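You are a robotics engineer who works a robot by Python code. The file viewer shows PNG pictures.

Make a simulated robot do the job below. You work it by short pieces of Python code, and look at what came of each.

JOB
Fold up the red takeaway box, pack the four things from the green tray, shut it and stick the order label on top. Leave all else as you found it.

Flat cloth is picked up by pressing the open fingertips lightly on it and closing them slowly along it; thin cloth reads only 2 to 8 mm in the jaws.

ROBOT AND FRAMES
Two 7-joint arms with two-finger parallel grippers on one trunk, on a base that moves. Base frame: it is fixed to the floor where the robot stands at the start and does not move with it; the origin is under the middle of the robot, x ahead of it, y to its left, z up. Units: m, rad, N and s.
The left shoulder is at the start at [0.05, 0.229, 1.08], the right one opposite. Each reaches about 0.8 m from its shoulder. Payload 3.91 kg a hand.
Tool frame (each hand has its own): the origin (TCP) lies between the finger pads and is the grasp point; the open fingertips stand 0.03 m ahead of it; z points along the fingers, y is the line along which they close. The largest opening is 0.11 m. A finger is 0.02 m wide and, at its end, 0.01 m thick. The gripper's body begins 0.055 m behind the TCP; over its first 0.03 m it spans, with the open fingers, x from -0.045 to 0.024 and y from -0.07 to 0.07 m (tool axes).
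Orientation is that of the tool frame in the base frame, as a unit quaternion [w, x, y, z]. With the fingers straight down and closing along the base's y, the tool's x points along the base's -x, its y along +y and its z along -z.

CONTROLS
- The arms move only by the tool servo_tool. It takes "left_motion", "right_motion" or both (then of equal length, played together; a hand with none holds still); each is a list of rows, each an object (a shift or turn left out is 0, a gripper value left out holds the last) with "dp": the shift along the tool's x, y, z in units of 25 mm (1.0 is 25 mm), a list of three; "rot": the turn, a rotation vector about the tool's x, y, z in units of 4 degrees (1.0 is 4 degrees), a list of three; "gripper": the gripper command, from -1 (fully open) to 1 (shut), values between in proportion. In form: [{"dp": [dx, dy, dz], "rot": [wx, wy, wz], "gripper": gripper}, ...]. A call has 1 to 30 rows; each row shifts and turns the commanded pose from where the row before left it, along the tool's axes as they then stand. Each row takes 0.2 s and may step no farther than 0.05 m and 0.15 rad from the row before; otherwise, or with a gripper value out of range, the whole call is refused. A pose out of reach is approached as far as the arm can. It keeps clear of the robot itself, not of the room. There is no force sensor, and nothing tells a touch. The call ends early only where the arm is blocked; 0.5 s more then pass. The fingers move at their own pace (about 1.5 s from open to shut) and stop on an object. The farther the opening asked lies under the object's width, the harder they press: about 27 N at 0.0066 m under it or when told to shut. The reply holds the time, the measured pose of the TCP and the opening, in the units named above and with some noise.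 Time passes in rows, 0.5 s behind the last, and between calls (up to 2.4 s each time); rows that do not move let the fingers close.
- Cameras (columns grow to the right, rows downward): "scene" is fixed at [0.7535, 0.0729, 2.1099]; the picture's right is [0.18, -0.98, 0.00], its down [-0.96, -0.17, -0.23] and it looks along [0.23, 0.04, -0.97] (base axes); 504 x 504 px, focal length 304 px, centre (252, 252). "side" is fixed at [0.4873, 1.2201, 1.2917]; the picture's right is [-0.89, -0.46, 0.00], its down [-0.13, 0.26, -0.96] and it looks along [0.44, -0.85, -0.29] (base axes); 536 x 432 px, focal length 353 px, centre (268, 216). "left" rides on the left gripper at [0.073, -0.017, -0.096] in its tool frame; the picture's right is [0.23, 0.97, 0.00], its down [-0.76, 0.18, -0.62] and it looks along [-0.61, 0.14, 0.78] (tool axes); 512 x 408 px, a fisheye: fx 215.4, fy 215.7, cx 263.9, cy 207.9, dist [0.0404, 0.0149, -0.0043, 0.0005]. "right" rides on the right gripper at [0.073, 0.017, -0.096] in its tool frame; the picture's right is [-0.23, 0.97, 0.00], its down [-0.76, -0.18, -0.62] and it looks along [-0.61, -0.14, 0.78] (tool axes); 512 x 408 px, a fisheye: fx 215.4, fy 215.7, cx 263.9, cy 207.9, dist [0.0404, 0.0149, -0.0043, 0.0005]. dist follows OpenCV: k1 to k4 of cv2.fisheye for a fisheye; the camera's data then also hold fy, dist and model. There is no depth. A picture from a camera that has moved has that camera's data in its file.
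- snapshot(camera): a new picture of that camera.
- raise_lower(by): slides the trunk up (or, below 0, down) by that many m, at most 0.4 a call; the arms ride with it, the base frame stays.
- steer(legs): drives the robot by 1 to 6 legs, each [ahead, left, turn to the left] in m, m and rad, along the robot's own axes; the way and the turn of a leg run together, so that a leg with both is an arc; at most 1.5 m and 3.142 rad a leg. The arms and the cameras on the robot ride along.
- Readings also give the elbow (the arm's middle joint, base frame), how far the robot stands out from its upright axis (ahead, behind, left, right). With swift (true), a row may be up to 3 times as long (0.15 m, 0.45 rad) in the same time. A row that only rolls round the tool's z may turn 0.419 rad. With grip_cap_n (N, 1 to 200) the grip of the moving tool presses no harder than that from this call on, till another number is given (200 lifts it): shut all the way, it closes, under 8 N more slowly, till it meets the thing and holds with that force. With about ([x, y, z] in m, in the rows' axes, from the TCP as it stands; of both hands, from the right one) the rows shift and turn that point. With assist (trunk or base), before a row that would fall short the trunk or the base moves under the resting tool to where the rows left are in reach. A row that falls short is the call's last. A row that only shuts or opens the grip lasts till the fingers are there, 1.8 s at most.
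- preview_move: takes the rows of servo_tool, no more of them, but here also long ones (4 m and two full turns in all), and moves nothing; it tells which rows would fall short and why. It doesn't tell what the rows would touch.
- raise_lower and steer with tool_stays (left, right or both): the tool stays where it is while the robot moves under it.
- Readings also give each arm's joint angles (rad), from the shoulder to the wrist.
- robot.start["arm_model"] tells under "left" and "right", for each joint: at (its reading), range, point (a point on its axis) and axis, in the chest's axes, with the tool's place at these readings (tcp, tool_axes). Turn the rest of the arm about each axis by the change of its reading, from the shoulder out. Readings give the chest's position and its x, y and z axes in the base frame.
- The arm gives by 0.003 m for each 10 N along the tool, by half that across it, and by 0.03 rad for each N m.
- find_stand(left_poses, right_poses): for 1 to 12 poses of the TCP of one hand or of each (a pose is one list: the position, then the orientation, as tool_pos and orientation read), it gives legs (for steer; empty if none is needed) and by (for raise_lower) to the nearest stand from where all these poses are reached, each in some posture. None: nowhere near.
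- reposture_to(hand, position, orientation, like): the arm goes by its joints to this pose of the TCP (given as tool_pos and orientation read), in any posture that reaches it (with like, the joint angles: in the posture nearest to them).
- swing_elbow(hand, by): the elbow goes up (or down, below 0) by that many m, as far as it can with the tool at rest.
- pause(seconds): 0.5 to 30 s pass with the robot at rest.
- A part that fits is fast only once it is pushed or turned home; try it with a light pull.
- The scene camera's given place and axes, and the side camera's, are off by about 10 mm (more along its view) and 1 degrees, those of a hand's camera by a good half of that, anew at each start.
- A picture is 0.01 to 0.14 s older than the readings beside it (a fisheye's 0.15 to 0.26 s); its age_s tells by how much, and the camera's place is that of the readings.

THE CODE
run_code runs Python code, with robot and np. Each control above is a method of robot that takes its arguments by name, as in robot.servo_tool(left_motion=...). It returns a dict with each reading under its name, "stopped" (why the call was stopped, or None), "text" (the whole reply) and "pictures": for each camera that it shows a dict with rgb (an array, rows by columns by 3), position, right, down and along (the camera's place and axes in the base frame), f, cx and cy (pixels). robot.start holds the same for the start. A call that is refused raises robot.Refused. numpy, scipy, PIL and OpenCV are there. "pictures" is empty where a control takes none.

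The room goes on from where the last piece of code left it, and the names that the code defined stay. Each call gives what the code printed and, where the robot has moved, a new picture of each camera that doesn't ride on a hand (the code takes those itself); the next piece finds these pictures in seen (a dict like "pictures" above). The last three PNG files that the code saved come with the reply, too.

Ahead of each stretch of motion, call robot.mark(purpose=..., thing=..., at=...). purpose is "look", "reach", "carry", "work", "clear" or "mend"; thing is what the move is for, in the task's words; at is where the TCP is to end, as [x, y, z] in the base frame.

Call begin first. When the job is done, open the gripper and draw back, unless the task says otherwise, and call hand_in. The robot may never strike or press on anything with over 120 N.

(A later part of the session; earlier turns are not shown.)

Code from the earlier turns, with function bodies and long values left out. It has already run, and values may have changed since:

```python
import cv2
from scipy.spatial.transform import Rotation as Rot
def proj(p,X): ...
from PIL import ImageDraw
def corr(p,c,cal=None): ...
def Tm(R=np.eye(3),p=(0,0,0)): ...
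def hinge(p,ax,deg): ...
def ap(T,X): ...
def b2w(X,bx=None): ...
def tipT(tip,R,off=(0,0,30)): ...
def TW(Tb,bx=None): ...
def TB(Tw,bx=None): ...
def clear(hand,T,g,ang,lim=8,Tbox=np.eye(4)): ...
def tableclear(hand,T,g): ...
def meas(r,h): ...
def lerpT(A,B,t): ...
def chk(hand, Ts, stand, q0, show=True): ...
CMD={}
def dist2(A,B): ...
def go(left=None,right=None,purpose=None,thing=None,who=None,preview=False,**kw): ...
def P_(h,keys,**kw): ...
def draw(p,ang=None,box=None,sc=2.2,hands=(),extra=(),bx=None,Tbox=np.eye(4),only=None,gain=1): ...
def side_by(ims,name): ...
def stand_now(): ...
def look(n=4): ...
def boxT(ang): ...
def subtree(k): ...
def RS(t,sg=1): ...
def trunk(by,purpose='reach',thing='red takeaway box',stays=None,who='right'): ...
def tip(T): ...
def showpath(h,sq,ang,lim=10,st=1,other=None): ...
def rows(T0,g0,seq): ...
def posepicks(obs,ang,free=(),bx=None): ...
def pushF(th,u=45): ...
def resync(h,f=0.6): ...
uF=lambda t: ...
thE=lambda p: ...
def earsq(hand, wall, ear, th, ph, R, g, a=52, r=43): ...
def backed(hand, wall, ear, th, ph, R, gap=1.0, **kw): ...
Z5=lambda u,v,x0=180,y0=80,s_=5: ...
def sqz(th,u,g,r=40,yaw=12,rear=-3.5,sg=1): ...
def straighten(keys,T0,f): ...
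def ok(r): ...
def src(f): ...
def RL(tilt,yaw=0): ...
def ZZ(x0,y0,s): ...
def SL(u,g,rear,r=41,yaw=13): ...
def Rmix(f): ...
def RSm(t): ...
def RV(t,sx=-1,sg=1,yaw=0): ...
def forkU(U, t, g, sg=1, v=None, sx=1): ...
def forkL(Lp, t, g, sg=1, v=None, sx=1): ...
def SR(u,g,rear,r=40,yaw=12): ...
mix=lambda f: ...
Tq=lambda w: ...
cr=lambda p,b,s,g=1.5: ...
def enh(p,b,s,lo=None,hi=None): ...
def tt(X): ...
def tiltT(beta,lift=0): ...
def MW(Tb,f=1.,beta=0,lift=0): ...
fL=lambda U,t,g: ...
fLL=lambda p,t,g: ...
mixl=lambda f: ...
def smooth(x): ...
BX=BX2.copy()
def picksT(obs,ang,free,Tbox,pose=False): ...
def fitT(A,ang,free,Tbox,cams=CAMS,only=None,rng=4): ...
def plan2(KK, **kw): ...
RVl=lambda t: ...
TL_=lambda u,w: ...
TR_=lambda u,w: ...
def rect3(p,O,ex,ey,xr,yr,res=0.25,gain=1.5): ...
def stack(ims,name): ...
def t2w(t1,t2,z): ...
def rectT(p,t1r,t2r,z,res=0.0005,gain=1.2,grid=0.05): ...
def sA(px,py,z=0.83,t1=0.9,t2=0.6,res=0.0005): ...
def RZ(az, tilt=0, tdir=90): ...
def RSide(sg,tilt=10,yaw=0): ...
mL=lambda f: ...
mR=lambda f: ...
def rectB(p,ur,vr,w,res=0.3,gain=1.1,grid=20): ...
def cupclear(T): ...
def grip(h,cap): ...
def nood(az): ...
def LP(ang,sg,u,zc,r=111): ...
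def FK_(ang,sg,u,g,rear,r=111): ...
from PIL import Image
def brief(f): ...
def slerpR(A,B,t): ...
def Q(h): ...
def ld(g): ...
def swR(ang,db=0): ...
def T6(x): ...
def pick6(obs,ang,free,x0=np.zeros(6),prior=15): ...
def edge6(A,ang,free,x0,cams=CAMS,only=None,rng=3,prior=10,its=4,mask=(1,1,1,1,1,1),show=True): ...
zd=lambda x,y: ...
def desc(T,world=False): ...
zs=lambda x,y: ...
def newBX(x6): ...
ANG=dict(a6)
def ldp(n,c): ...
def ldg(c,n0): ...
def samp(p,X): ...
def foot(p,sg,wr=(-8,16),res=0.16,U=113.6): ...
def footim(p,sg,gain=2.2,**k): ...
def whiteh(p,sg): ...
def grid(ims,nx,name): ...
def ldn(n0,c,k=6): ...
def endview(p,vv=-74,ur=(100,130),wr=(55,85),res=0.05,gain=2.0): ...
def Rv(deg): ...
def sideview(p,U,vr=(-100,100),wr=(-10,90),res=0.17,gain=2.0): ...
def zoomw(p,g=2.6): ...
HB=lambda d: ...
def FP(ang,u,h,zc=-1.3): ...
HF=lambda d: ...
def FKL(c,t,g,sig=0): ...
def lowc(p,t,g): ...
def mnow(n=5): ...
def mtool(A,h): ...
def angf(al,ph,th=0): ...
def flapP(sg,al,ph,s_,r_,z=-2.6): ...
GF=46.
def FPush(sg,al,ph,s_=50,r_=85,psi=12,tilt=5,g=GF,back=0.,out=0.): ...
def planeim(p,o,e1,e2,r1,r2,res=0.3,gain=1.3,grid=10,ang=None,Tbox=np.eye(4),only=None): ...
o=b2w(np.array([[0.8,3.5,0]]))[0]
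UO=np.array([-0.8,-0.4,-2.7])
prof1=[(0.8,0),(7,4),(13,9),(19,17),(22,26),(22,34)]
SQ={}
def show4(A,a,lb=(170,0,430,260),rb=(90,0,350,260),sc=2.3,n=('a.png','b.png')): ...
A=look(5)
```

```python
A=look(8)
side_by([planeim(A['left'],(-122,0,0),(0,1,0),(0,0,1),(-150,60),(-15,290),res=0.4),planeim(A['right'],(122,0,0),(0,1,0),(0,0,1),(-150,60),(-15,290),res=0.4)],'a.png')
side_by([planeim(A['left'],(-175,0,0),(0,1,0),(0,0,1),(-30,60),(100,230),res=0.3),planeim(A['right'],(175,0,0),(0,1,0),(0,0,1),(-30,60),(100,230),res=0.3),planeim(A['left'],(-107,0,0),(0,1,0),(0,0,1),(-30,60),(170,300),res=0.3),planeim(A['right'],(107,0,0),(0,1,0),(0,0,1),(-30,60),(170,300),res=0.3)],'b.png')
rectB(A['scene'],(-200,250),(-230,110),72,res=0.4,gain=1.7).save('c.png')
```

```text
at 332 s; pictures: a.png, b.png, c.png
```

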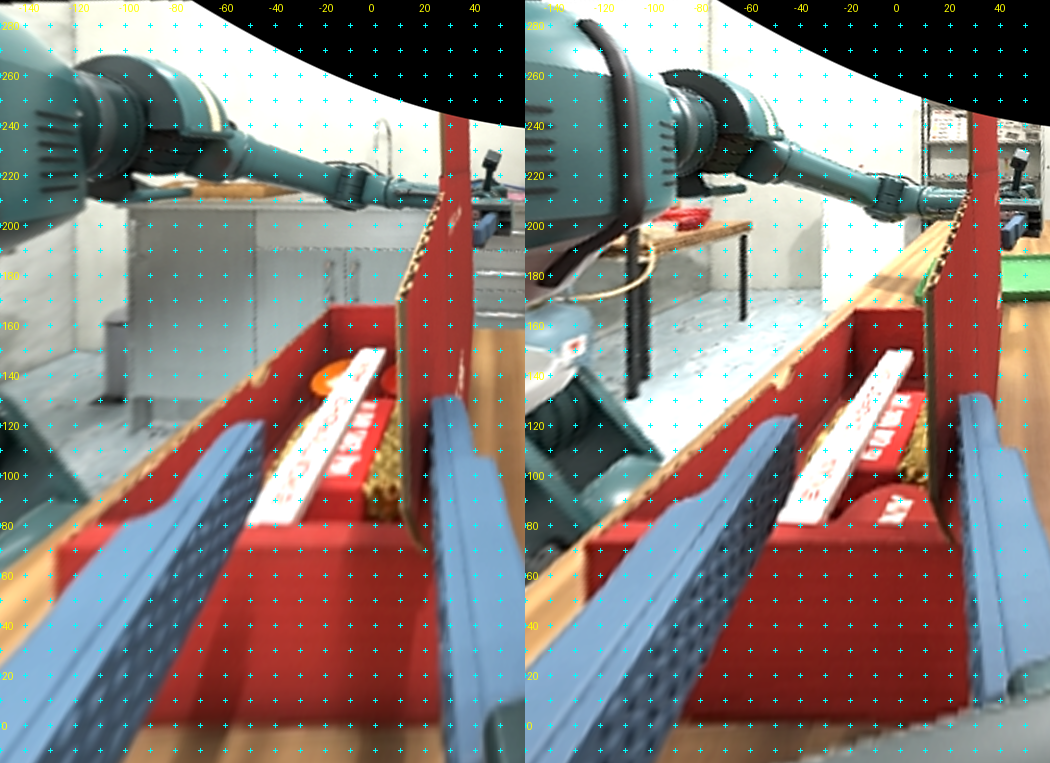

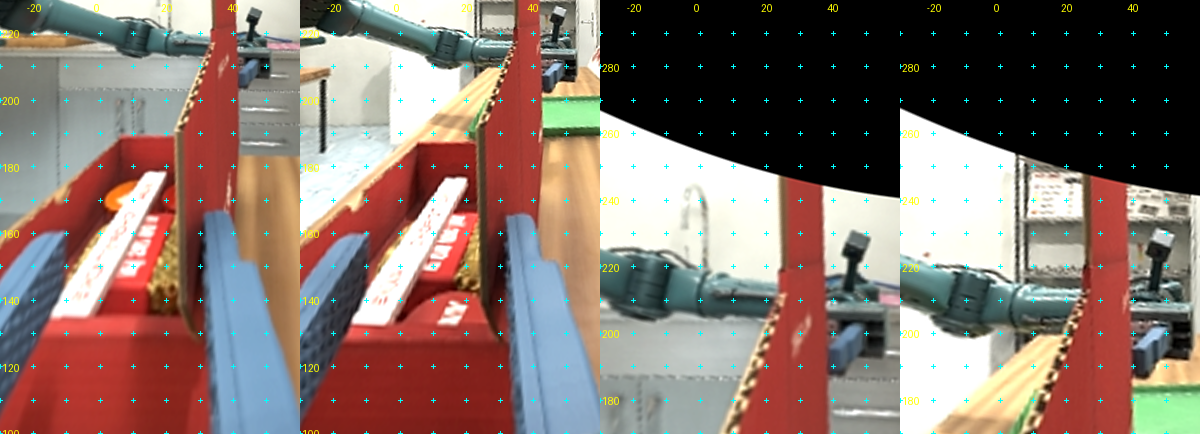

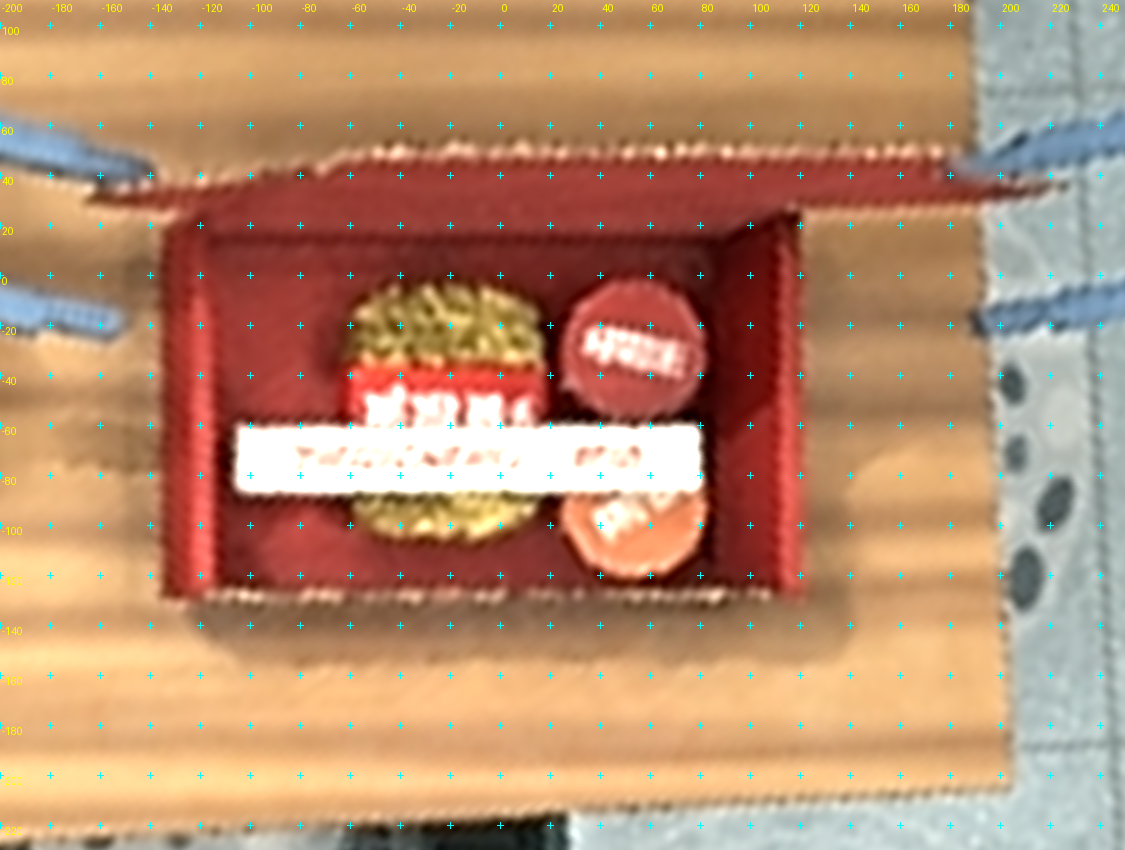

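```python
BX_3=list(BX)
o=b2w(np.array([[-0.7,-48.8,0]]))[0]; BX[0],BX[1]=o[0],o[1]
ANG.update(B=89.5,lid=0)
def Sh(u=0,v=0,w=0): T=np.eye(4); T[:3,3]=(u,v,w); return T
def FPin(sg,al,ph,dv=0,p0=50,s_=18,r_=76,back=0,off=None):
    c,s1=np.cos(np.radians(p0)),np.sin(np.radians(p0))
    z=np.array([-sg*c,-s1,0]); x=np.array([-sg*s1,c,0]); R=np.c_[x,np.cross(z,x),z]
    T=tipT(np.array([sg*(109.5+s_),149.3+r_,-1.3])-z*back,R)
    T=Sh(0,dv,0)@boxT(angf(al,ph))['dR' if sg>0 else 'dL']@T
    T[:3,3]+=UO if off is None else off
    return T
def ikpath(h,Ts,st,q0,show=True,step=8):
    dense=[]; idx=[]
    for a,b in zip(Ts[:-1],Ts[1:]):
        n=max(1,int(np.ceil(max(dist2(TW(a),TW(b))[1]/step,dist2(TW(a),TW(b))[0]/40)))); dense+=[lerpT(a,b,(i+1)/n) for i in range(n)]; idx.append(len(dense)-1)
    o=chk(h,[TW(T) for T in dense],st,q0,show=False)
    if show:
        for i in idx: print(np.round(tip(dense[i])),np.round(o[i][0],2),'err %.3f %.2f marg %.2f'%o[i][1:])
    return max(x[1] for x in o),min(x[3] for x in o),o[-1][0]
st=stand_now()
for name,dz,db,DV in(('trunk+.14',.14,0,55),('trunk+.2',.2,0,55),('base-.09',0,.09,55),('box far',0,0,130)):
    s2=(st[0]-db*np.cos(st[2]),st[1]-db*np.sin(st[2]),st[2],st[3]+dz)
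    for h,sg in(('left',-1),('right',1)):
        Ts=[TB(CMD[h]),TB(CMD[h])]+[FPin(sg,0,p,DV*p/95) for p in(0,30,60,95)]+[FPin(sg,a,95,DV) for a in(15,30,42,52)]
        print(name,h); print(ikpath(h,Ts,s2,Q(h),show=(name!='trunk+.2'))[:2])
for a,p in[(0,0),(0,45),(0,95),(0,110),(30,95),(52,94)]:
    T=FPin(1,a,p,off=0); print(a,p,clear('right',T,2.6,angf(a,p),lim=16),tableclear('right',T,2.6))
```

```text
trunk+.14 left
[-157.   52.  139.] [ 0.78  0.72 -1.05  1.21 -0.57  1.39 -1.8 ] err 0.000 0.00 marg 0.62
[-128.   78.  144.] [ 1.18  0.78 -1.33  1.66 -1.32  1.07 -0.89] err 0.000 0.00 marg 0.85
[-126.   86.  144.] [ 1.14  0.86 -1.35  1.93 -1.84  0.87 -0.04] err 0.000 0.00 marg 0.58
[-119.   97.  144.] [ 1.15  0.75 -1.41  2.06 -2.4   1.09  0.85] err 0.000 0.00 marg 0.45
[-109.  115.  144.] [ 1.56  0.42 -1.87  1.93 -2.4   1.37  1.77] err 0.000 0.00 marg 0.46
[-109.   96.  137.] [ 1.56  0.36 -2.07  2.06 -2.75  1.5   2.09] err 0.000 0.00 marg 0.11
[-109.   79.  126.] [ 1.69  0.04 -2.47  2.06 -2.84  1.67  2.6 ] err 0.002 0.01 marg 0.02
[-109.   69.  113.] [ 1.6  -0.14 -2.55  1.97 -2.84  1.88  2.79] err 0.019 0.09 marg 0.02
[-109.   62.  101.] [ 1.48 -0.22 -2.55  1.85 -2.84  1.99  2.87] err 0.043 0.21 marg 0.02
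(np.float64(0.042954187643330276), np.float64(0.020000000000000018))
trunk+.14 right
[156.  52. 139.] [ 0.77  0.89 -1.07  1.15 -0.46  1.52 -1.9 ] err 0.000 0.00 marg 0.49
[127.  78. 144.] [ 1.11  1.01 -1.26  1.69 -1.22  1.12 -1.05] err 0.000 0.00 marg 0.82
[124.  86. 144.] [ 1.04  1.12 -1.24  1.96 -1.66  0.84 -0.27] err 0.000 0.00 marg 0.55
[118.  97. 144.] [ 0.97  1.03 -1.21  2.14 -2.31  1.01  0.67] err 0.000 0.00 marg 0.37
[107. 115. 144.] [ 1.42  0.75 -1.73  2.09 -2.5   1.38  1.61] err 0.000 0.00 marg 0.36
[107.  96. 137.] [ 1.53  0.69 -2.08  2.22 -2.84  1.44  2.  ] err 0.008 0.04 marg 0.02
[107.  79. 126.] [ 1.77  0.21 -2.55  2.21 -2.84  1.66  2.71] err 0.019 0.12 marg 0.02
[107.  69. 113.] [ 1.64  0.04 -2.55  2.13 -2.84  1.92  2.91] err 0.053 0.22 marg 0.02
[107.  62. 101.] [ 1.52 -0.06 -2.55  2.01 -2.84  1.99  2.98] err 0.074 0.34 marg 0.02
(np.float64(0.07442194953489718), np.float64(0.020000000000000018))
trunk+.2 left
(np.float64(0.04227725453295955), np.float64(0.020000000000000018))
trunk+.2 right
(np.float64(0.06578537118489268), np.float64(0.020000000000000018))
base-.09 left
[-157.   52.  139.] [ 1.15  0.59 -1.09  0.96 -0.5   1.52 -1.58] err 0.000 0.00 marg 0.48
[-128.   78.  144.] [ 1.58  0.58 -1.44  1.23 -1.03  1.31 -0.99] err 0.000 0.00 marg 0.70
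[-126.   86.  144.] [ 1.56  0.7  -1.41  1.57 -1.42  1.05 -0.24] err 0.000 0.00 marg 0.94
[-119.   97.  144.] [ 1.63  0.65 -1.51  1.73 -1.89  1.08  0.62] err 0.000 0.00 marg 0.78
[-109.  115.  144.] [ 1.82  0.37 -1.76  1.61 -2.02  1.3   1.4 ] err 0.000 0.00 marg 0.70
[-109.   96.  137.] [ 1.82  0.42 -1.86  1.87 -2.39  1.33  1.72] err 0.000 0.00 marg 0.47
[-109.   79.  126.] [ 1.8   0.38 -2.04  2.01 -2.76  1.45  2.03] err 0.000 0.00 marg 0.11
[-109.   69.  113.] [ 1.95  0.13 -2.4   2.02 -2.84  1.56  2.48] err 0.003 0.02 marg 0.02
[-109.   62.  101.] [ 1.93 -0.07 -2.55  1.97 -2.84  1.73  2.74] err 0.009 0.05 marg 0.02
(np.float64(0.008923585021869964), np.float64(0.020000000000000018))
base-.09 right
[156.  52. 139.] [ 1.16  0.76 -1.12  0.91 -0.42  1.65 -1.63] err 0.000 0.00 marg 0.35
[127.  78. 144.] [ 1.58  0.79 -1.44  1.27 -0.99  1.37 -1.08] err 0.000 0.00 marg 0.64
[124.  86. 144.] [ 1.53  0.93 -1.37  1.62 -1.34  1.09 -0.37] err 0.000 0.00 marg 0.90
[118.  97. 144.] [ 1.57  0.9  -1.42  1.82 -1.84  1.09  0.48] err 0.000 0.00 marg 0.70
[107. 115. 144.] [ 1.78  0.65 -1.7   1.77 -2.07  1.33  1.32] err 0.000 0.00 marg 0.68
[107.  96. 137.] [ 1.73  0.72 -1.77  2.02 -2.46  1.33  1.6 ] err 0.000 0.00 marg 0.40
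[107.  79. 126.] [ 1.76  0.7  -2.02  2.15 -2.84  1.41  1.93] err 0.006 0.03 marg 0.02
[107.  69. 113.] [ 2.06  0.28 -2.55  2.17 -2.84  1.53  2.62] err 0.007 0.10 marg 0.02
[107.  62. 101.] [ 1.98  0.12 -2.55  2.13 -2.84  1.75  2.8 ] err 0.036 0.18 marg 0.02
(np.float64(0.03629752228953783), np.float64(0.020000000000000018))
box far left
[-157.   52.  139.] [ 0.95  0.86 -1.    1.5  -0.49  1.3  -1.5 ] err 0.000 0.00 marg 0.71
[-128.   78.  144.] [ 1.51  0.8  -1.35  1.7  -1.12  1.22 -0.74] err 0.000 0.00 marg 0.78
[-126.  110.  144.] [ 1.53  0.83 -1.37  1.87 -1.51  1.04 -0.04] err 0.000 0.00 marg 0.64
[-119.  145.  144.] [ 1.63  0.71 -1.49  1.91 -1.94  1.13  0.74] err 0.000 0.00 marg 0.60
[-109.  190.  144.] [ 1.84  0.38 -1.76  1.68 -2.02  1.32  1.44] err 0.000 0.00 marg 0.68
[-109.  171.  137.] [ 1.83  0.42 -1.87  1.92 -2.39  1.36  1.76] err 0.000 0.00 marg 0.48
[-109.  154.  126.] [ 1.82  0.36 -2.05  2.05 -2.74  1.49  2.07] err 0.000 0.00 marg 0.12
[-109.  144.  113.] [ 1.94  0.13 -2.38  2.07 -2.84  1.61  2.48] err 0.002 0.01 marg 0.02
[-109.  137.  101.] [ 1.93 -0.08 -2.55  2.01 -2.84  1.78  2.74] err 0.006 0.03 marg 0.02
(np.float64(0.006370243401071392), np.float64(0.020000000000000018))
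box far right
[156.  52. 139.] [ 0.94  1.06 -1.02  1.45 -0.37  1.44 -1.61] err 0.000 0.00 marg 0.56
[127.  78. 144.] [ 1.47  1.04 -1.3   1.73 -1.06  1.31 -0.88] err 0.000 0.00 marg 0.70
[124. 110. 144.] [ 1.47  1.09 -1.3   1.91 -1.4   1.08 -0.23] err 0.000 0.00 marg 0.61
[118. 145. 144.] [ 1.54  0.98 -1.38  2.   -1.87  1.13  0.57] err 0.000 0.00 marg 0.52
[107. 190. 144.] [ 1.79  0.68 -1.7   1.83 -2.07  1.35  1.35] err 0.000 0.00 marg 0.66
[107. 171. 137.] [ 1.74  0.74 -1.77  2.08 -2.47  1.36  1.62] err 0.000 0.00 marg 0.39
[107. 154. 126.] [ 1.78  0.71 -2.04  2.21 -2.84  1.44  1.96] err 0.007 0.04 marg 0.02
[107. 144. 113.] [ 2.07  0.28 -2.55  2.22 -2.84  1.57  2.63] err 0.009 0.09 marg 0.02
[107. 137. 101.] [ 1.98  0.12 -2.55  2.18 -2.84  1.8   2.82] err 0.039 0.17 marg 0.02
(np.float64(0.03897544110459931), np.float64(0.020000000000000018))
0 0 {'lid': 'f-:10', 'dR': 'f-:-0'} 141.9
0 45 {'lid': 'f-:9', 'dR': 'F-:0'} 142.1
0 95 {'lid': 'f-:8', 'dR': 'f-:-0'} 142.2
0 110 {'lid': 'f-:5', 'dR': 'F-:0'} 142.1
30 95 {'lid': 'f-:8', 'dR': 'f-:0'} 119.9
52 94 {'F': 'body:6', 'lid': 'f-:8', 'eFR': 'body:8', 'oR': 'body:6', 'sR': 'body:7', 'iR': 'body:6', 'dR': 'F-:0'} 56.5
at 332 s; pictures: none, as the robot has not moved
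```

```python
import itertools,time
t0=time.time()
for p0,dz,db,DV in itertools.product((60,70,80),(-.1,0.),(0,.08,.16),(60,)):
    s2=(st[0]-db*np.cos(st[2]),st[1]-db*np.sin(st[2]),st[2],st[3]+dz); res=[]
    for h,sg in(('left',-1),('right',1)):
        kw=dict(p0=p0,s_=22+(p0-50)*.6,r_=80)
        Ts=[TB(CMD[h]),TB(CMD[h])]+[FPin(sg,0,p,DV*p/95,**kw) for p in(0,30,60,95)]+[FPin(sg,a,95,DV,**kw) for a in(15,30,42,50)]
        e,m,q=ikpath(h,Ts,s2,Q(h),show=False,step=10); res.append('%.3f %.2f %s'%(e,m,np.round(q,1)))
    print(p0,dz,db,DV,res)
print(time.time()-t0)
```

```text
60 -0.1 0 60 ['0.000 0.11 [ 2.1  0.2 -2.1  2.4 -2.6  1.8  2.4]', '0.031 0.02 [ 2.1  0.6 -2.2  2.5 -2.8  1.8  2.2]']
60 -0.1 0.08 60 ['0.000 0.09 [ 2.   0.4 -2.1  2.2 -2.8  1.6  2.2]', '0.010 0.02 [ 2.   0.7 -2.2  2.3 -2.8  1.5  2.1]']
60 -0.1 0.16 60 ['0.006 0.03 [ 1.9  0.4 -2.   1.9 -2.8  1.4  2. ]', '0.012 0.02 [ 1.9  0.6 -2.1  2.  -2.8  1.3  2. ]']
60 0.0 0 60 ['0.000 0.04 [ 1.9  0.1 -2.3  2.3 -2.8  1.9  2.6]', '0.014 0.02 [ 2.   0.2 -2.5  2.5 -2.8  1.8  2.7]']
60 0.0 0.08 60 ['0.003 0.02 [ 1.9  0.1 -2.4  2.1 -2.8  1.6  2.5]', '0.016 0.02 [ 2.   0.3 -2.5  2.2 -2.8  1.6  2.6]']
60 0.0 0.16 60 ['0.016 0.02 [ 1.9  0.1 -2.4  1.8 -2.8  1.3  2.4]', '0.018 0.02 [ 2.   0.3 -2.5  1.9 -2.8  1.3  2.6]']
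70 -0.1 0 60 ['0.000 0.11 [ 2.1  0.3 -2.   2.4 -2.5  1.7  2.2]', '0.029 0.02 [ 2.   0.8 -1.9  2.5 -2.6  1.7  2. ]']
70 -0.1 0.08 60 ['0.000 0.27 [ 2.   0.4 -1.9  2.2 -2.6  1.5  2. ]', '0.000 0.15 [ 1.8  0.8 -1.8  2.3 -2.7  1.5  1.8]']
70 -0.1 0.16 60 ['0.018 0.02 [ 1.9  0.4 -1.9  1.9 -2.6  1.3  1.8]', '0.011 0.07 [ 1.8  0.7 -1.8  2.  -2.7  1.3  1.7]']
70 0.0 0 60 ['0.000 0.12 [ 1.9  0.2 -2.2  2.3 -2.7  1.8  2.4]', '0.010 0.02 [ 2.   0.5 -2.4  2.5 -2.8  1.7  2.4]']
70 0.0 0.08 60 ['0.000 0.02 [ 1.8  0.4 -2.1  2.1 -2.8  1.5  2.2]', '0.018 0.02 [ 1.9  0.6 -2.3  2.3 -2.8  1.5  2.2]']
70 0.0 0.16 60 ['0.016 0.02 [ 1.7  0.4 -2.   1.8 -2.8  1.3  2. ]', '0.018 0.02 [ 1.7  0.6 -2.1  2.  -2.8  1.2  2. ]']
80 -0.1 0 60 ['0.000 0.15 [ 2.1  0.4 -1.9  2.4 -2.3  1.6  2.1]', '0.013 0.02 [ 2.   0.8 -1.8  2.5 -2.4  1.6  1.9]']
80 -0.1 0.08 60 ['0.000 0.33 [ 1.9  0.5 -1.8  2.1 -2.4  1.4  1.9]', '0.000 0.25 [ 1.8  0.8 -1.7  2.3 -2.4  1.4  1.7]']
80 -0.1 0.16 60 ['1.212 0.02 [-1.1 -0.4 -1.9  0.1 -1.8  1.1 -3. ]', '0.011 0.06 [ 1.8  0.7 -1.7  2.  -2.5  1.3  1.6]']
80 0.0 0 60 ['0.000 0.17 [ 1.8  0.4 -2.   2.3 -2.6  1.6  2.2]', '0.005 0.02 [ 1.6  0.8 -1.9  2.5 -2.8  1.6  2. ]']
80 0.0 0.08 60 ['0.000 0.20 [ 1.7  0.4 -2.   2.1 -2.7  1.4  2. ]', '0.000 0.08 [ 1.6  0.8 -1.8  2.2 -2.8  1.4  1.8]']
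80 0.0 0.16 60 ['0.016 0.11 [ 1.7  0.4 -1.9  1.8 -2.6  1.2  1.8]', '0.018 0.10 [ 1.6  0.7 -1.8  1.9 -2.7  1.2  1.7]']
35.0793821811676
at 332 s; pictures: none, as the robot has not moved
```

```python
def cand(sg,p0,DU,DV,dw=0,aend=48):
    kw=dict(p0=p0,s_=22+(p0-50)*.4,r_=80)
    Ts=[Sh(0,0,dw)@FPin(sg,0,0,**kw)]
    Ts+=[Sh(DU*p/95,DV*p/95,dw)@FPin(sg,0,p,**kw) for p in np.linspace(0,95,11)[1:]]
    Ts+=[Sh(DU,DV,dw)@FPin(sg,a,95,**kw) for a in np.linspace(0,aend,9)[1:]]
    h='left' if sg<0 else 'right'
    T0=TB(CMD[h]); pre=[lerpT(T0,Ts[0],t) for t in np.linspace(0,1,8)[1:-1]]
    return [(TW(T),GF) for T in pre+Ts]
for p0,DU,DV,dw in[(70,0,60,0),(70,-37,90,0),(70,-37,130,0),(76,-37,90,0),(70,-37,100,100),(70,0,130,100)]:
    print('==',p0,DU,DV,dw)
    r=go(left=cand(-1,p0,DU,DV,dw),right=cand(1,p0,DU,DV,dw),preview=True)
```

```text
== 70 0 60 0
25 rows; every row is in reach
== 70 -37 90 0
25 rows; every row is in reach
== 70 -37 130 0
25 rows; every row is in reach
== 76 -37 90 0
25 rows; every row is in reach
== 70 -37 100 100
25 rows; every row is in reach
== 70 0 130 100
25 rows; every row is in reach
at 332 s; pictures: scene, side
```

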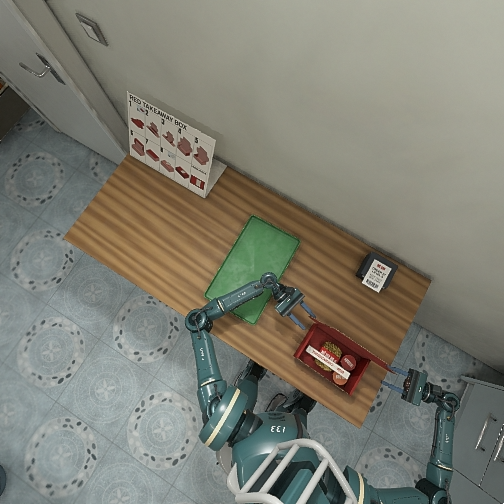

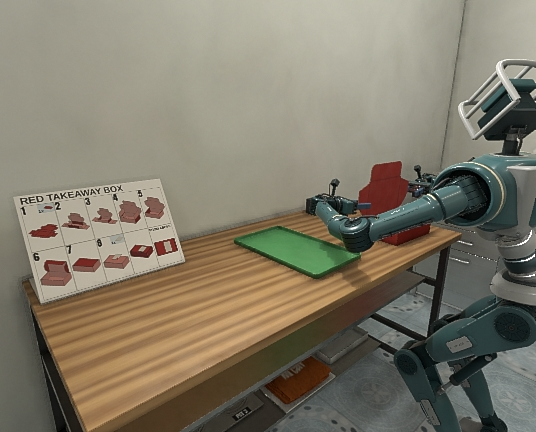

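```python
for p0,DU,DV,ae in[(60,0,60,50),(50,0,60,50),(60,-25,70,55),(70,0,20,50),(65,-25,70,65),(50,-25,70,55)]:
    print('==',p0,DU,DV,ae)
    r=go(left=cand(-1,p0,DU,DV,0,ae),right=cand(1,p0,DU,DV,0,ae),preview=True)
```

```text
== 60 0 60 50
25 rows; right hand would fall short: row 25 (row 25: joint 3, 4, 5 at its end (1 is at the shoulder); short by 0.009 m and 0.087 rad; another posture of the arm reaches the last pose; with assist the robot looks for a place from which the rows are in reach)
== 50 0 60 50
25 rows; right hand would fall short: row 24, 25 (row 24: joint 3, 5 at its end (1 is at the shoulder); short by 0.011 m and 0.105 rad; another posture of the arm reaches the last pose; with assist the robot looks for a place from which the rows are in reach)
== 60 -25 70 55
25 rows; right hand would fall short: row 25 (row 25: joint 3, 5 at its end (1 is at the shoulder); short by 0.007 m and 0.07 rad; another posture of the arm reaches the last pose; with assist the robot looks for a place from which the rows are in reach)
== 70 0 20 50
25 rows; right hand would fall short: row 22, 23, 24, 25 (row 22: joint 4 at its end (1 is at the shoulder); short by 0.005 m and 0.035 rad; the last pose is in reach with the trunk moved by 0.05 m; with assist the robot looks for a place from which the rows are in reach)
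== 65 -25 70 65
25 rows; left hand would fall short: row 25 (row 25: joint 3, 5 at its end (1 is at the shoulder); short by 0.009 m and 0.07 rad; another posture of the arm reaches the last pose; with assist the robot looks for a place from which the rows are in reach)
right hand would fall short: row 24, 25 (row 24: joint 3, 5 at its end (1 is at the shoulder); short by 0.004 m and 0.035 rad; another posture of the arm reaches the last pose; with assist the robot looks for a place from which the rows are in reach)
== 50 -25 70 55
25 rows; left hand would fall short: row 25 (row 25: joint 3, 5, 6 at its end (1 is at the shoulder); short by 0.008 m and 0.07 rad; another posture of the arm reaches the last pose; with assist the robot looks for a place from which the rows are in reach)
right hand would fall short: row 24, 25 (row 24: joint 3, 5 at its end (1 is at the shoulder); short by 0.007 m and 0.07 rad; another posture of the arm reaches the last pose; with assist the robot looks for a place from which the rows are in reach)
at 332 s; pictures: scene, side
```

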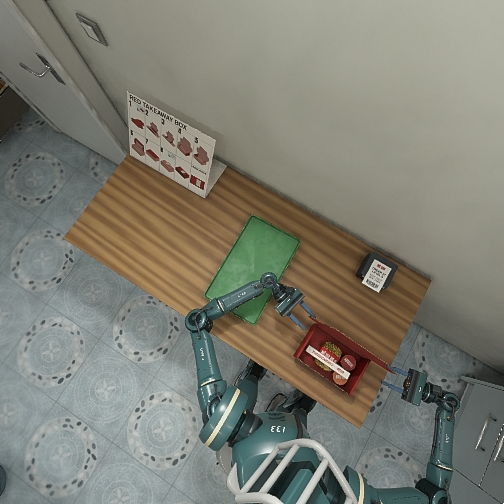

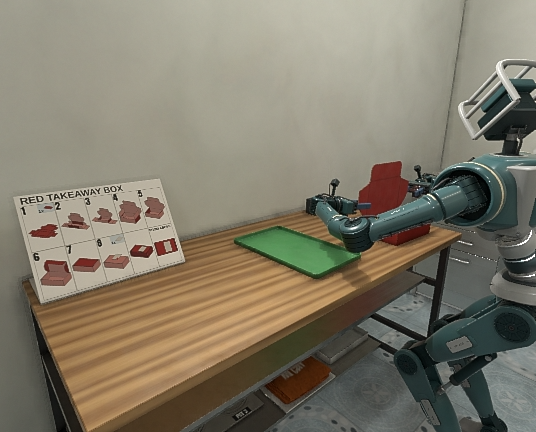

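```python
KW=dict(p0=68,s_=29,r_=79)
def cand2(sg,DU,DV,aend=48):
    h='left' if sg<0 else 'right'
    Ts=[FPin(sg,0,0,**KW)]+[Sh(DU*p/95,DV*p/95)@FPin(sg,0,p,**KW) for p in np.linspace(0,95,9)[1:]]
    Ts+=[Sh(DU,DV)@FPin(sg,a,95,**KW) for a in np.linspace(0,aend,7)[1:]]
    Ts+=[Sh(DU,DV)@FPin(sg,aend,95,back=b,**KW) for b in(35,70)]+[Sh(DU+sg*40,DV)@FPin(sg,aend,95,back=72,**KW)]
    T0=TB(CMD[h]); pre=[lerpT(T0,Ts[0],t) for t in np.linspace(0,1,7)[1:-1]]
    return [(TW(T),GF) for T in pre+Ts]
for DU,DV in[(-35,90),(-35,110),(-35,130)]:
    print(DU,DV); r=go(left=cand2(-1,DU,DV),right=cand2(1,DU,DV),preview=True)
for sg,h in((1,'right'),(-1,'left')):
  for a,p in[(0,0),(0,45),(0,95),(0,110),(0,125),(30,95),(48,94)]:
    T=FPin(sg,a,p,off=0,**KW); print(h,a,p,clear(h,T,2.6,angf(a,p),lim=16))
SQ={}
for h,sg in(('left',-1),('right',1)):
    T0=TB(CMD[h]); T1=FPin(sg,0,0,**KW)
    Tm_=tipT((sg*152,68,152),slerpR(T0[:3,:3],T1[:3,:3],.45))
    SQ[h]=P_(h,[(Tm_,38.),(T1,24.)],mm=14,deg=7,rnd=1.0)
    showpath(h,SQ[h],ANG,lim=14)
```

```text
-35 90
23 rows; left hand would fall short: row 23 (row 23: joint 4 at its end (1 is at the shoulder); short by 0.04 m and 0.0 rad; the last pose is in reach with the trunk moved by 0.1 m; with assist the robot looks for a place from which the rows are in reach)
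right hand would fall short: row 22, 23 (row 22: joint 4 at its end (1 is at the shoulder); short by 0.018 m and 0.0 rad; the last pose is in reach with the trunk moved by 0.1 m; with assist the robot looks for a place from which the rows are in reach)
-35 110
23 rows; left hand would fall short: row 23 (row 23: joint 4, 5 at its end (1 is at the shoulder); short by 0.014 m and 0.0 rad; the last pose is in reach with the trunk moved by 0.05 m; with assist the robot looks for a place from which the rows are in reach)
right hand would fall short: row 23 (row 23: joint 4 at its end (1 is at the shoulder); short by 0.039 m and 0.0 rad; the last pose is in reach with the trunk moved by 0.05 m; with assist the robot looks for a place from which the rows are in reach)
-35 130
23 rows; right hand would fall short: row 23 (row 23: joint 4, 5 at its end (1 is at the shoulder); short by 0.009 m and 0.0 rad; the last pose is in reach with the trunk moved by 0.05 m; with assist the robot looks for a place from which the rows are in reach)
right 0 0 {'tuck': 'cam:9', 'dR': 'f-:-0'}
right 0 45 {'tuck': 'cam:11', 'dR': 'F-:0'}
right 0 95 {'tuck': 'cam:11', 'dR': 'F-:0'}
right 0 110 {'lid': 'f-:13', 'tuck': 'cam:10', 'dR': 'f-:-0'}
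right 0 125 {'lid': 'f-:8', 'tuck': 'body:-5', 'dR': 'f-:0'}
right 30 95 {'tuck': 'cam:11', 'dR': 'f-:-0'}
right 48 94 {'tuck': 'cam:11', 'dR': 'f-:0'}
left 0 0 {'tuck': 'cam:9', 'dL': 'f+:-0'}
left 0 45 {'tuck': 'cam:11', 'dL': 'F+:0'}
left 0 95 {'tuck': 'cam:11', 'dL': 'F+:0'}
left 0 110 {'lid': 'f+:13', 'tuck': 'cam:10', 'dL': 'f+:-0'}
left 0 125 {'lid': 'f+:8', 'tuck': 'body:-4', 'dL': 'f+:0'}
left 30 95 {'tuck': 'cam:11', 'dL': 'f+:-0'}
left 48 94 {'tuck': 'cam:11', 'dL': 'f+:0'}
[-156.   54.  140.] 45 {'dL': 'f-:-1'} tab 110.5 
[-154.   57.  143.] 44 {'dL': 'f-:1'} tab 122.7 
[-153.   61.  146.] 42 {'dL': 'f-:4'} tab 137.2 
[-152.   64.  149.] 40 {'dL': 'f-:7'} tab 140.5 
[-151.   68.  151.] 38 {'dL': 'f-:9'} tab 142.7 
[-149.   70.  150.] 35 {'dL': 'f-:10'} tab 143.3 
[-146.   72.  149.] 33 {'dL': 'f-:11'} tab 143.0 
[-144.   74.  148.] 30 {'dL': 'f-:11'} tab 143.0 
[-142.   76.  148.] 27 {'dL': 'f-:12'} tab 143.5 
[-140.   77.  147.] 25 {'tuck': 'cam:11', 'dL': 'F+:12'} tab 144.3 
[-139.   78.  147.] 24 {'tuck': 'cam:6', 'dL': 'F+:11'} tab 144.8 
[156.  54. 140.] 45 {'dR': 'f+:-1'} tab 113.0 
[154.  57. 143.] 44 {'dR': 'f+:1'} tab 125.4 
[153.  61. 146.] 42 {'dR': 'f+:4'} tab 137.2 
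[152.  64. 149.] 40 {'dR': 'f+:7'} tab 140.5 
[151.  68. 151.] 38 {'dR': 'f+:9'} tab 142.7 
[149.  70. 150.] 35 {'dR': 'f+:10'} tab 143.3 
[146.  72. 149.] 33 {'dR': 'f+:11'} tab 143.0 
[143.  74. 148.] 30 {'dR': 'f+:12'} tab 143.0 
[140.  76. 148.] 27 {'dR': 'f+:12'} tab 143.5 
[139.  77. 147.] 25 {'tuck': 'cam:10', 'dR': 'F-:12'} tab 144.3 
[138.  78. 147.] 24 {'tuck': 'cam:6', 'dR': 'f-:11'} tab 144.8
at 332 s; pictures: scene, side
```

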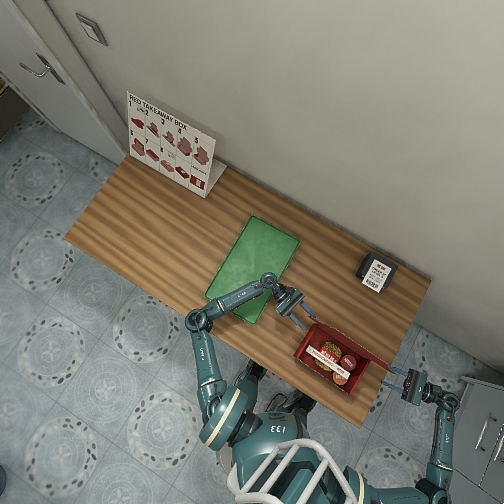

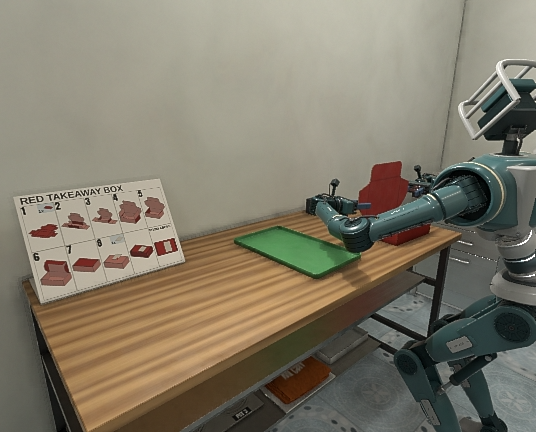

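```python
KW=dict(p0=67,s_=28,r_=80)
SQ={}
for h,sg in(('left',-1),('right',1)):
    T0=TB(CMD[h]); T1=FPin(sg,0,0,**KW); T1[1,3]+=1.5
    Tm_=tipT((sg*152,70,152),slerpR(T0[:3,:3],T1[:3,:3],.45))
    SQ[h]=P_(h,[(Tm_,38.),(T1,24.)],mm=14,deg=7,rnd=1.0)
r=go(left=SQ['left'],right=SQ['right'],purpose='reach',thing='side flaps of the lid',who='right')
A=look(5)
show4(A,ANG,lb=(130,0,430,300),rb=(90,0,390,300),sc=2)
```

```text
t=335.1 stopped: None chest [0.3136, -0.0696, 1.0753]
left tcpB [-148.7   80.   178.1] err [1.4 0.2 2.3] 0.2deg open 24.6 [ 1.63  0.68 -1.39  1.66 -1.27  1.46 -0.6 ]
right tcpB [149.6  81.4 177.4] err [1.2 1.7 1.6] 0.3deg open 23.7 [ 1.54  0.92 -1.26  1.72 -1.28  1.55 -0.71]
at 335 s; pictures: scene, side, a.png, b.png
```

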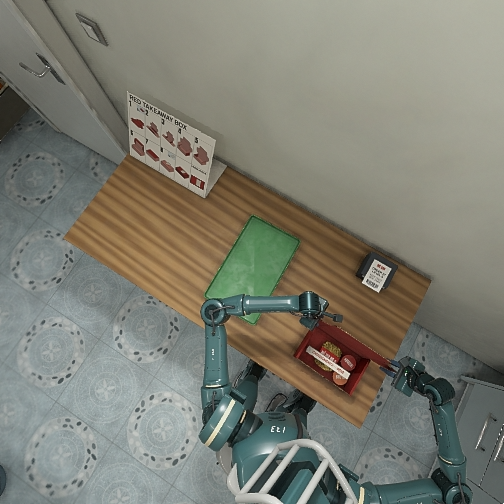

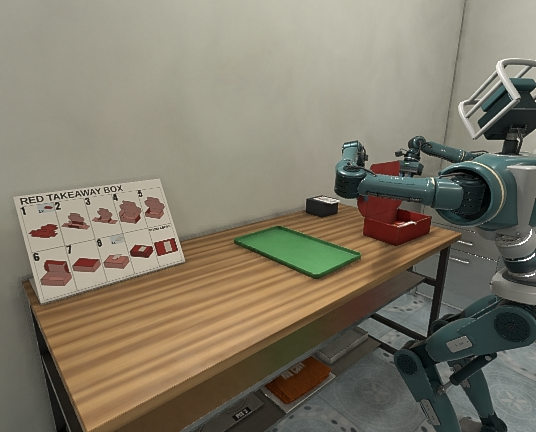

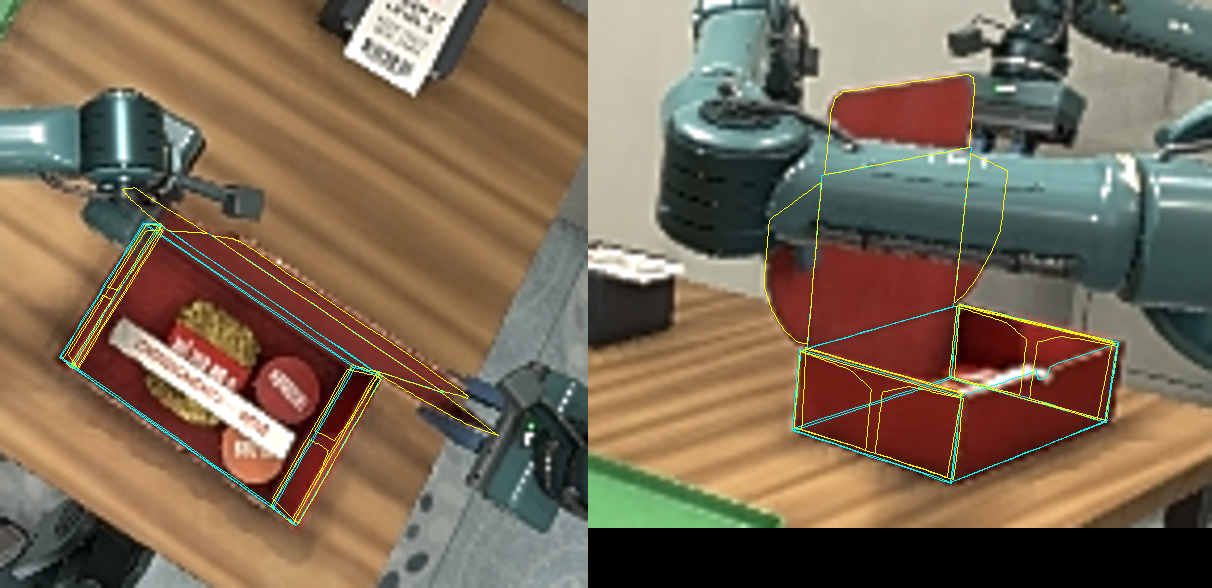

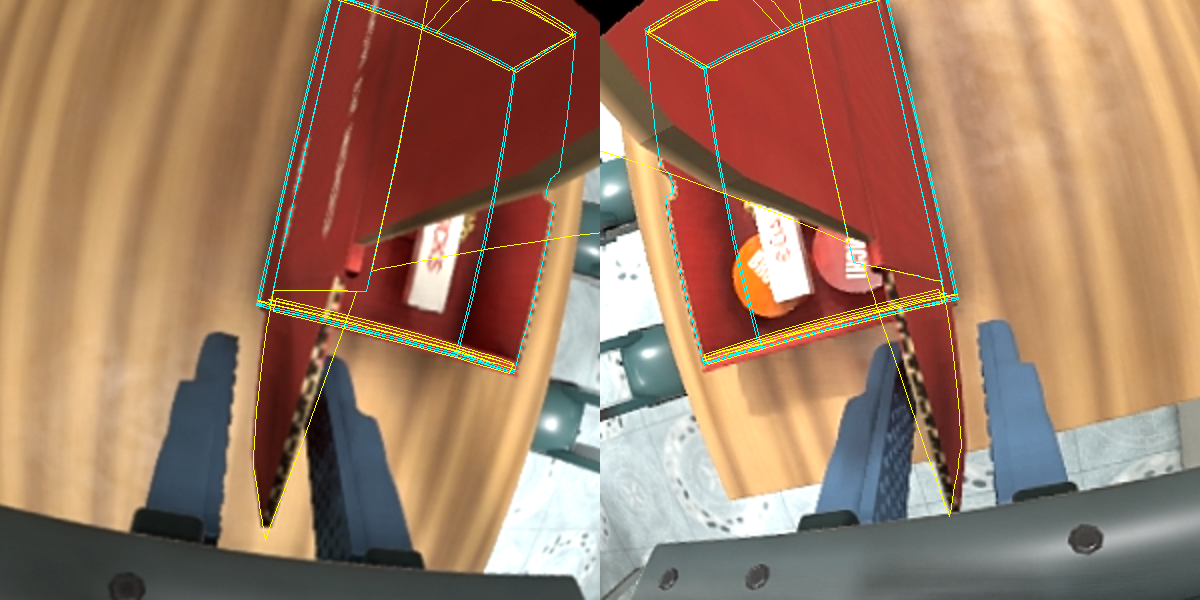

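```python
A=look(10)
ims=[]
for h,sg in(('left',-1),('right',1)):
    ur=(-190,-90) if sg<0 else (90,190)
    ims.append([planeim(A[h],(0,0,w_),(1,0,0),(0,1,0),ur,(62,98),res=0.085,gain=1.5,grid=5) for w_ in(214.6,191.2)])
stack(ims[0],'a.png'); stack(ims[1],'b.png')
for h in('left','right'): print(h,np.round(tip(mtool(A,h)),1),np.round(mtool(A,h)[:3,1],3),np.round(TB(Tm(np.eye(3),corr(A[h],h)['position']))[:3,3],1))
```

```text
left [-136.6   79.9  151. ] [ 0.    -1.     0.006] [-114.4  100.   288.7]
right [138.2  80.7 149.7] [-0.002  1.    -0.008] [119.6  99.4 293.3]
at 335 s; pictures: a.png, b.png
```

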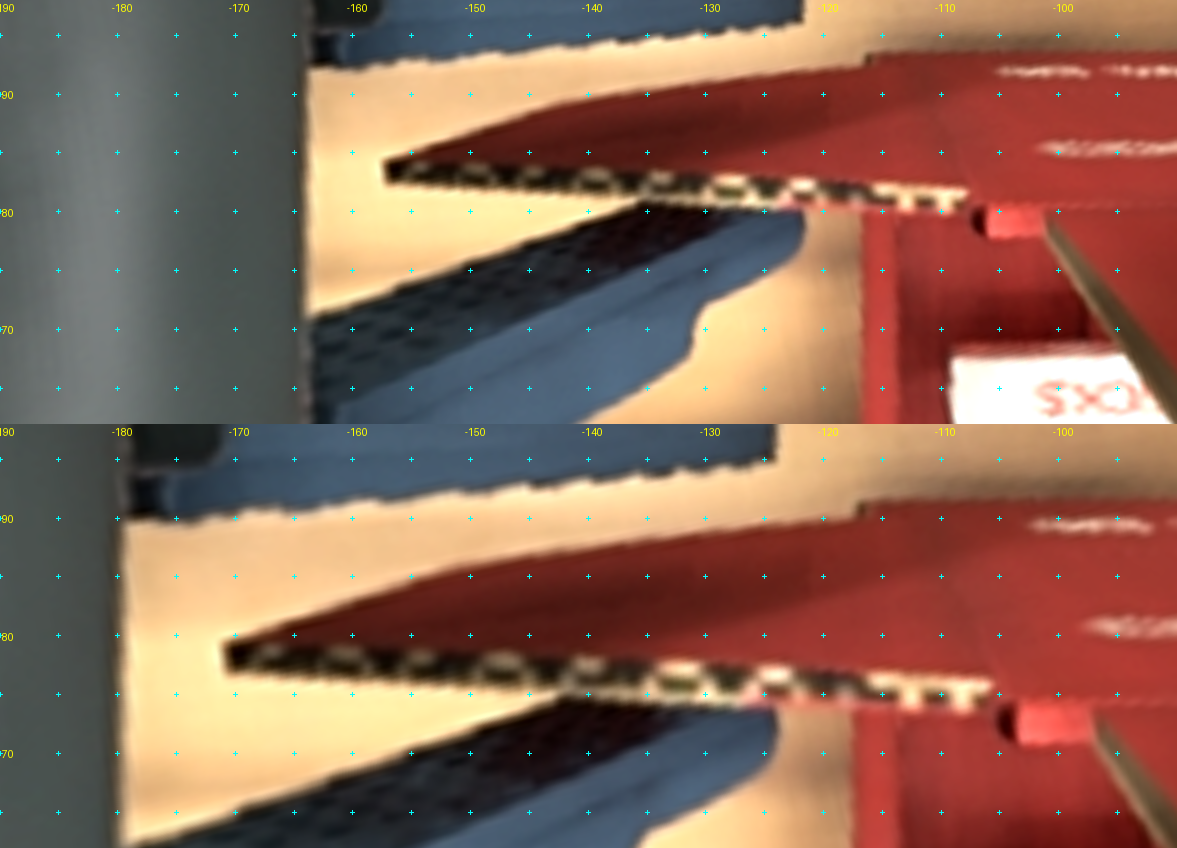

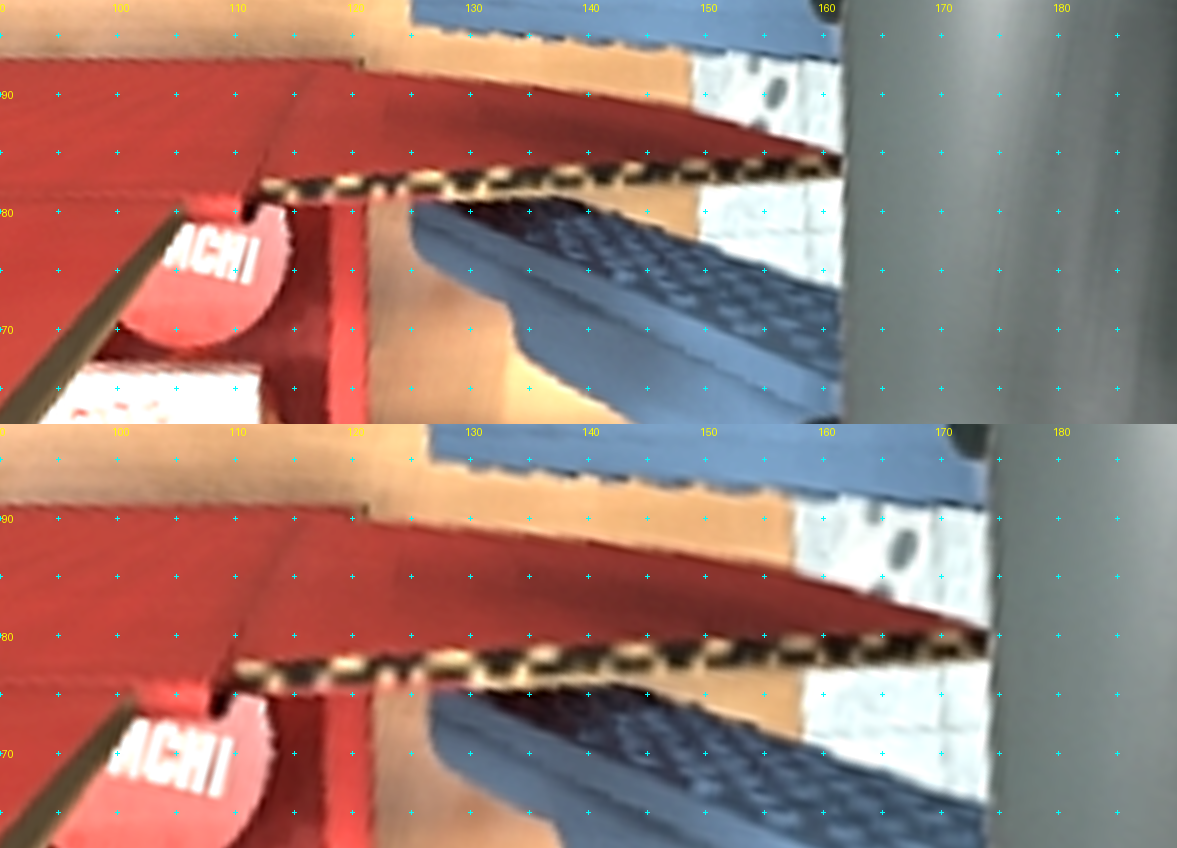

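```python
T0={h:TB(CMD[h]) for h in('left','right')}
VC=np.mean([tip(T0[h])[1] for h in T0]); print(VC,[tip(T0[h]) for h in T0])
UH={'left':-108.6,'right':110.1}; SG={'left':-1,'right':1}
DU,DV=-45.,130.
def ROLL(h,al,ph,bias=1.5,dw=0,f=None):
    sg=SG[h]; f=min(ph/94,1) if f is None else f
    T=hinge((UH[h],VC,0),(0,0,1),-sg*ph)@T0[h]
    T=hinge((0,VC,68.9),(1,0,0),al)@T
    return Sh(DU*f-sg*bias*np.sin(np.radians(min(ph,90))),DV*f,dw)@T
for h in T0: print(np.round(tip(ROLL(h,0,94)),1),np.round(tip(ROLL(h,48,94)),1),np.round(ROLL(h,48,94)[:3,2],2))
r=go(left=[(CMD['left'],0.)],right=[(CMD['right'],0.)],purpose='work',thing='side flaps of the lid',who='right')
def oerr(r,h):
    T=TB(meas(r,h)); C=TB(CMD[h]); return np.round(np.degrees(Rot.from_matrix(T[:3,:3]@C[:3,:3].T).as_rotvec()),2)
print([oerr(r,h) for h in T0])
assert all(r[h+'_opening']<0.004 for h in T0)
phs=[3,9,16,23,30,37,42,45]
r=go(left=[(TW(ROLL('left',0,p)),0.) for p in phs],right=[(TW(ROLL('right',0,p)),0.) for p in phs],purpose='work',thing='side flaps of the lid',who='right')
print([oerr(r,h) for h in T0])
A=look(5)
def show5(A,a,Tb,lb=(130,0,430,300),rb=(90,0,390,300),sc=2,sb=(280,260,420,400),db=(310,135,440,245)):
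    side_by([draw(A['scene'],a,box=sb,sc=4.2,gain=1.3,Tbox=Tb),draw(A['side'],a,box=db,sc=4.8,gain=1.3,Tbox=Tb)],'a.png')
    side_by([draw(A['left'],a,box=lb,sc=sc,gain=1.3,Tbox=Tb),draw(A['right'],a,box=rb,sc=sc,gain=1.3,Tbox=Tb)],'b.png')
show5(A,angf(0,45),Sh(2+DU*45/94,2+DV*45/94,0))
```

```text
79.5281787028525 [array([-138.3   ,   79.5282,  148.1942]), array([136.7   ,  79.5282, 148.1942])]
[-150.   179.9  148.2] [-150.   130.8   99.9] [-0.02  0.95 -0.33]
[ 61.7 183.  148.2] [ 61.7 132.8 102.2] [ 0.02  0.95 -0.33]
t=335.8 stopped: None chest [0.3136, -0.0694, 1.0753]
left tcpB [-149.1   80.2  177.7] err [1.  0.4 1.9] 0.1deg open 2.5 [ 1.63  0.68 -1.39  1.66 -1.27  1.46 -0.6 ]
right tcpB [149.5  81.2 177.6] err [1.1 1.5 1.8] 0.3deg open 2.3 [ 1.54  0.92 -1.26  1.72 -1.27  1.56 -0.71]
[array([-0.07,  0.03,  0.07]), array([-0.16, -0.03,  0.22])]
t=337.8 stopped: None chest [0.3143, -0.0698, 1.0721]
left tcpB [-158.1  112.5  179.5] err [ 0.5 -0.1  3.7] 0.5deg open 2.3 [ 1.73  0.7  -1.51  1.74 -1.52  1.32  0.25]
right tcpB [117.6 114.6 177.3] err [ 2.9 -0.3  1.5] 0.4deg open 2.2 [ 1.61  0.84 -1.36  1.8  -1.57  1.41  0.21]
[array([ 0.03,  0.29, -0.38]), array([ 0.27, -0.25,  0.05])]
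at 338 s; pictures: scene, side, a.png, b.png
```

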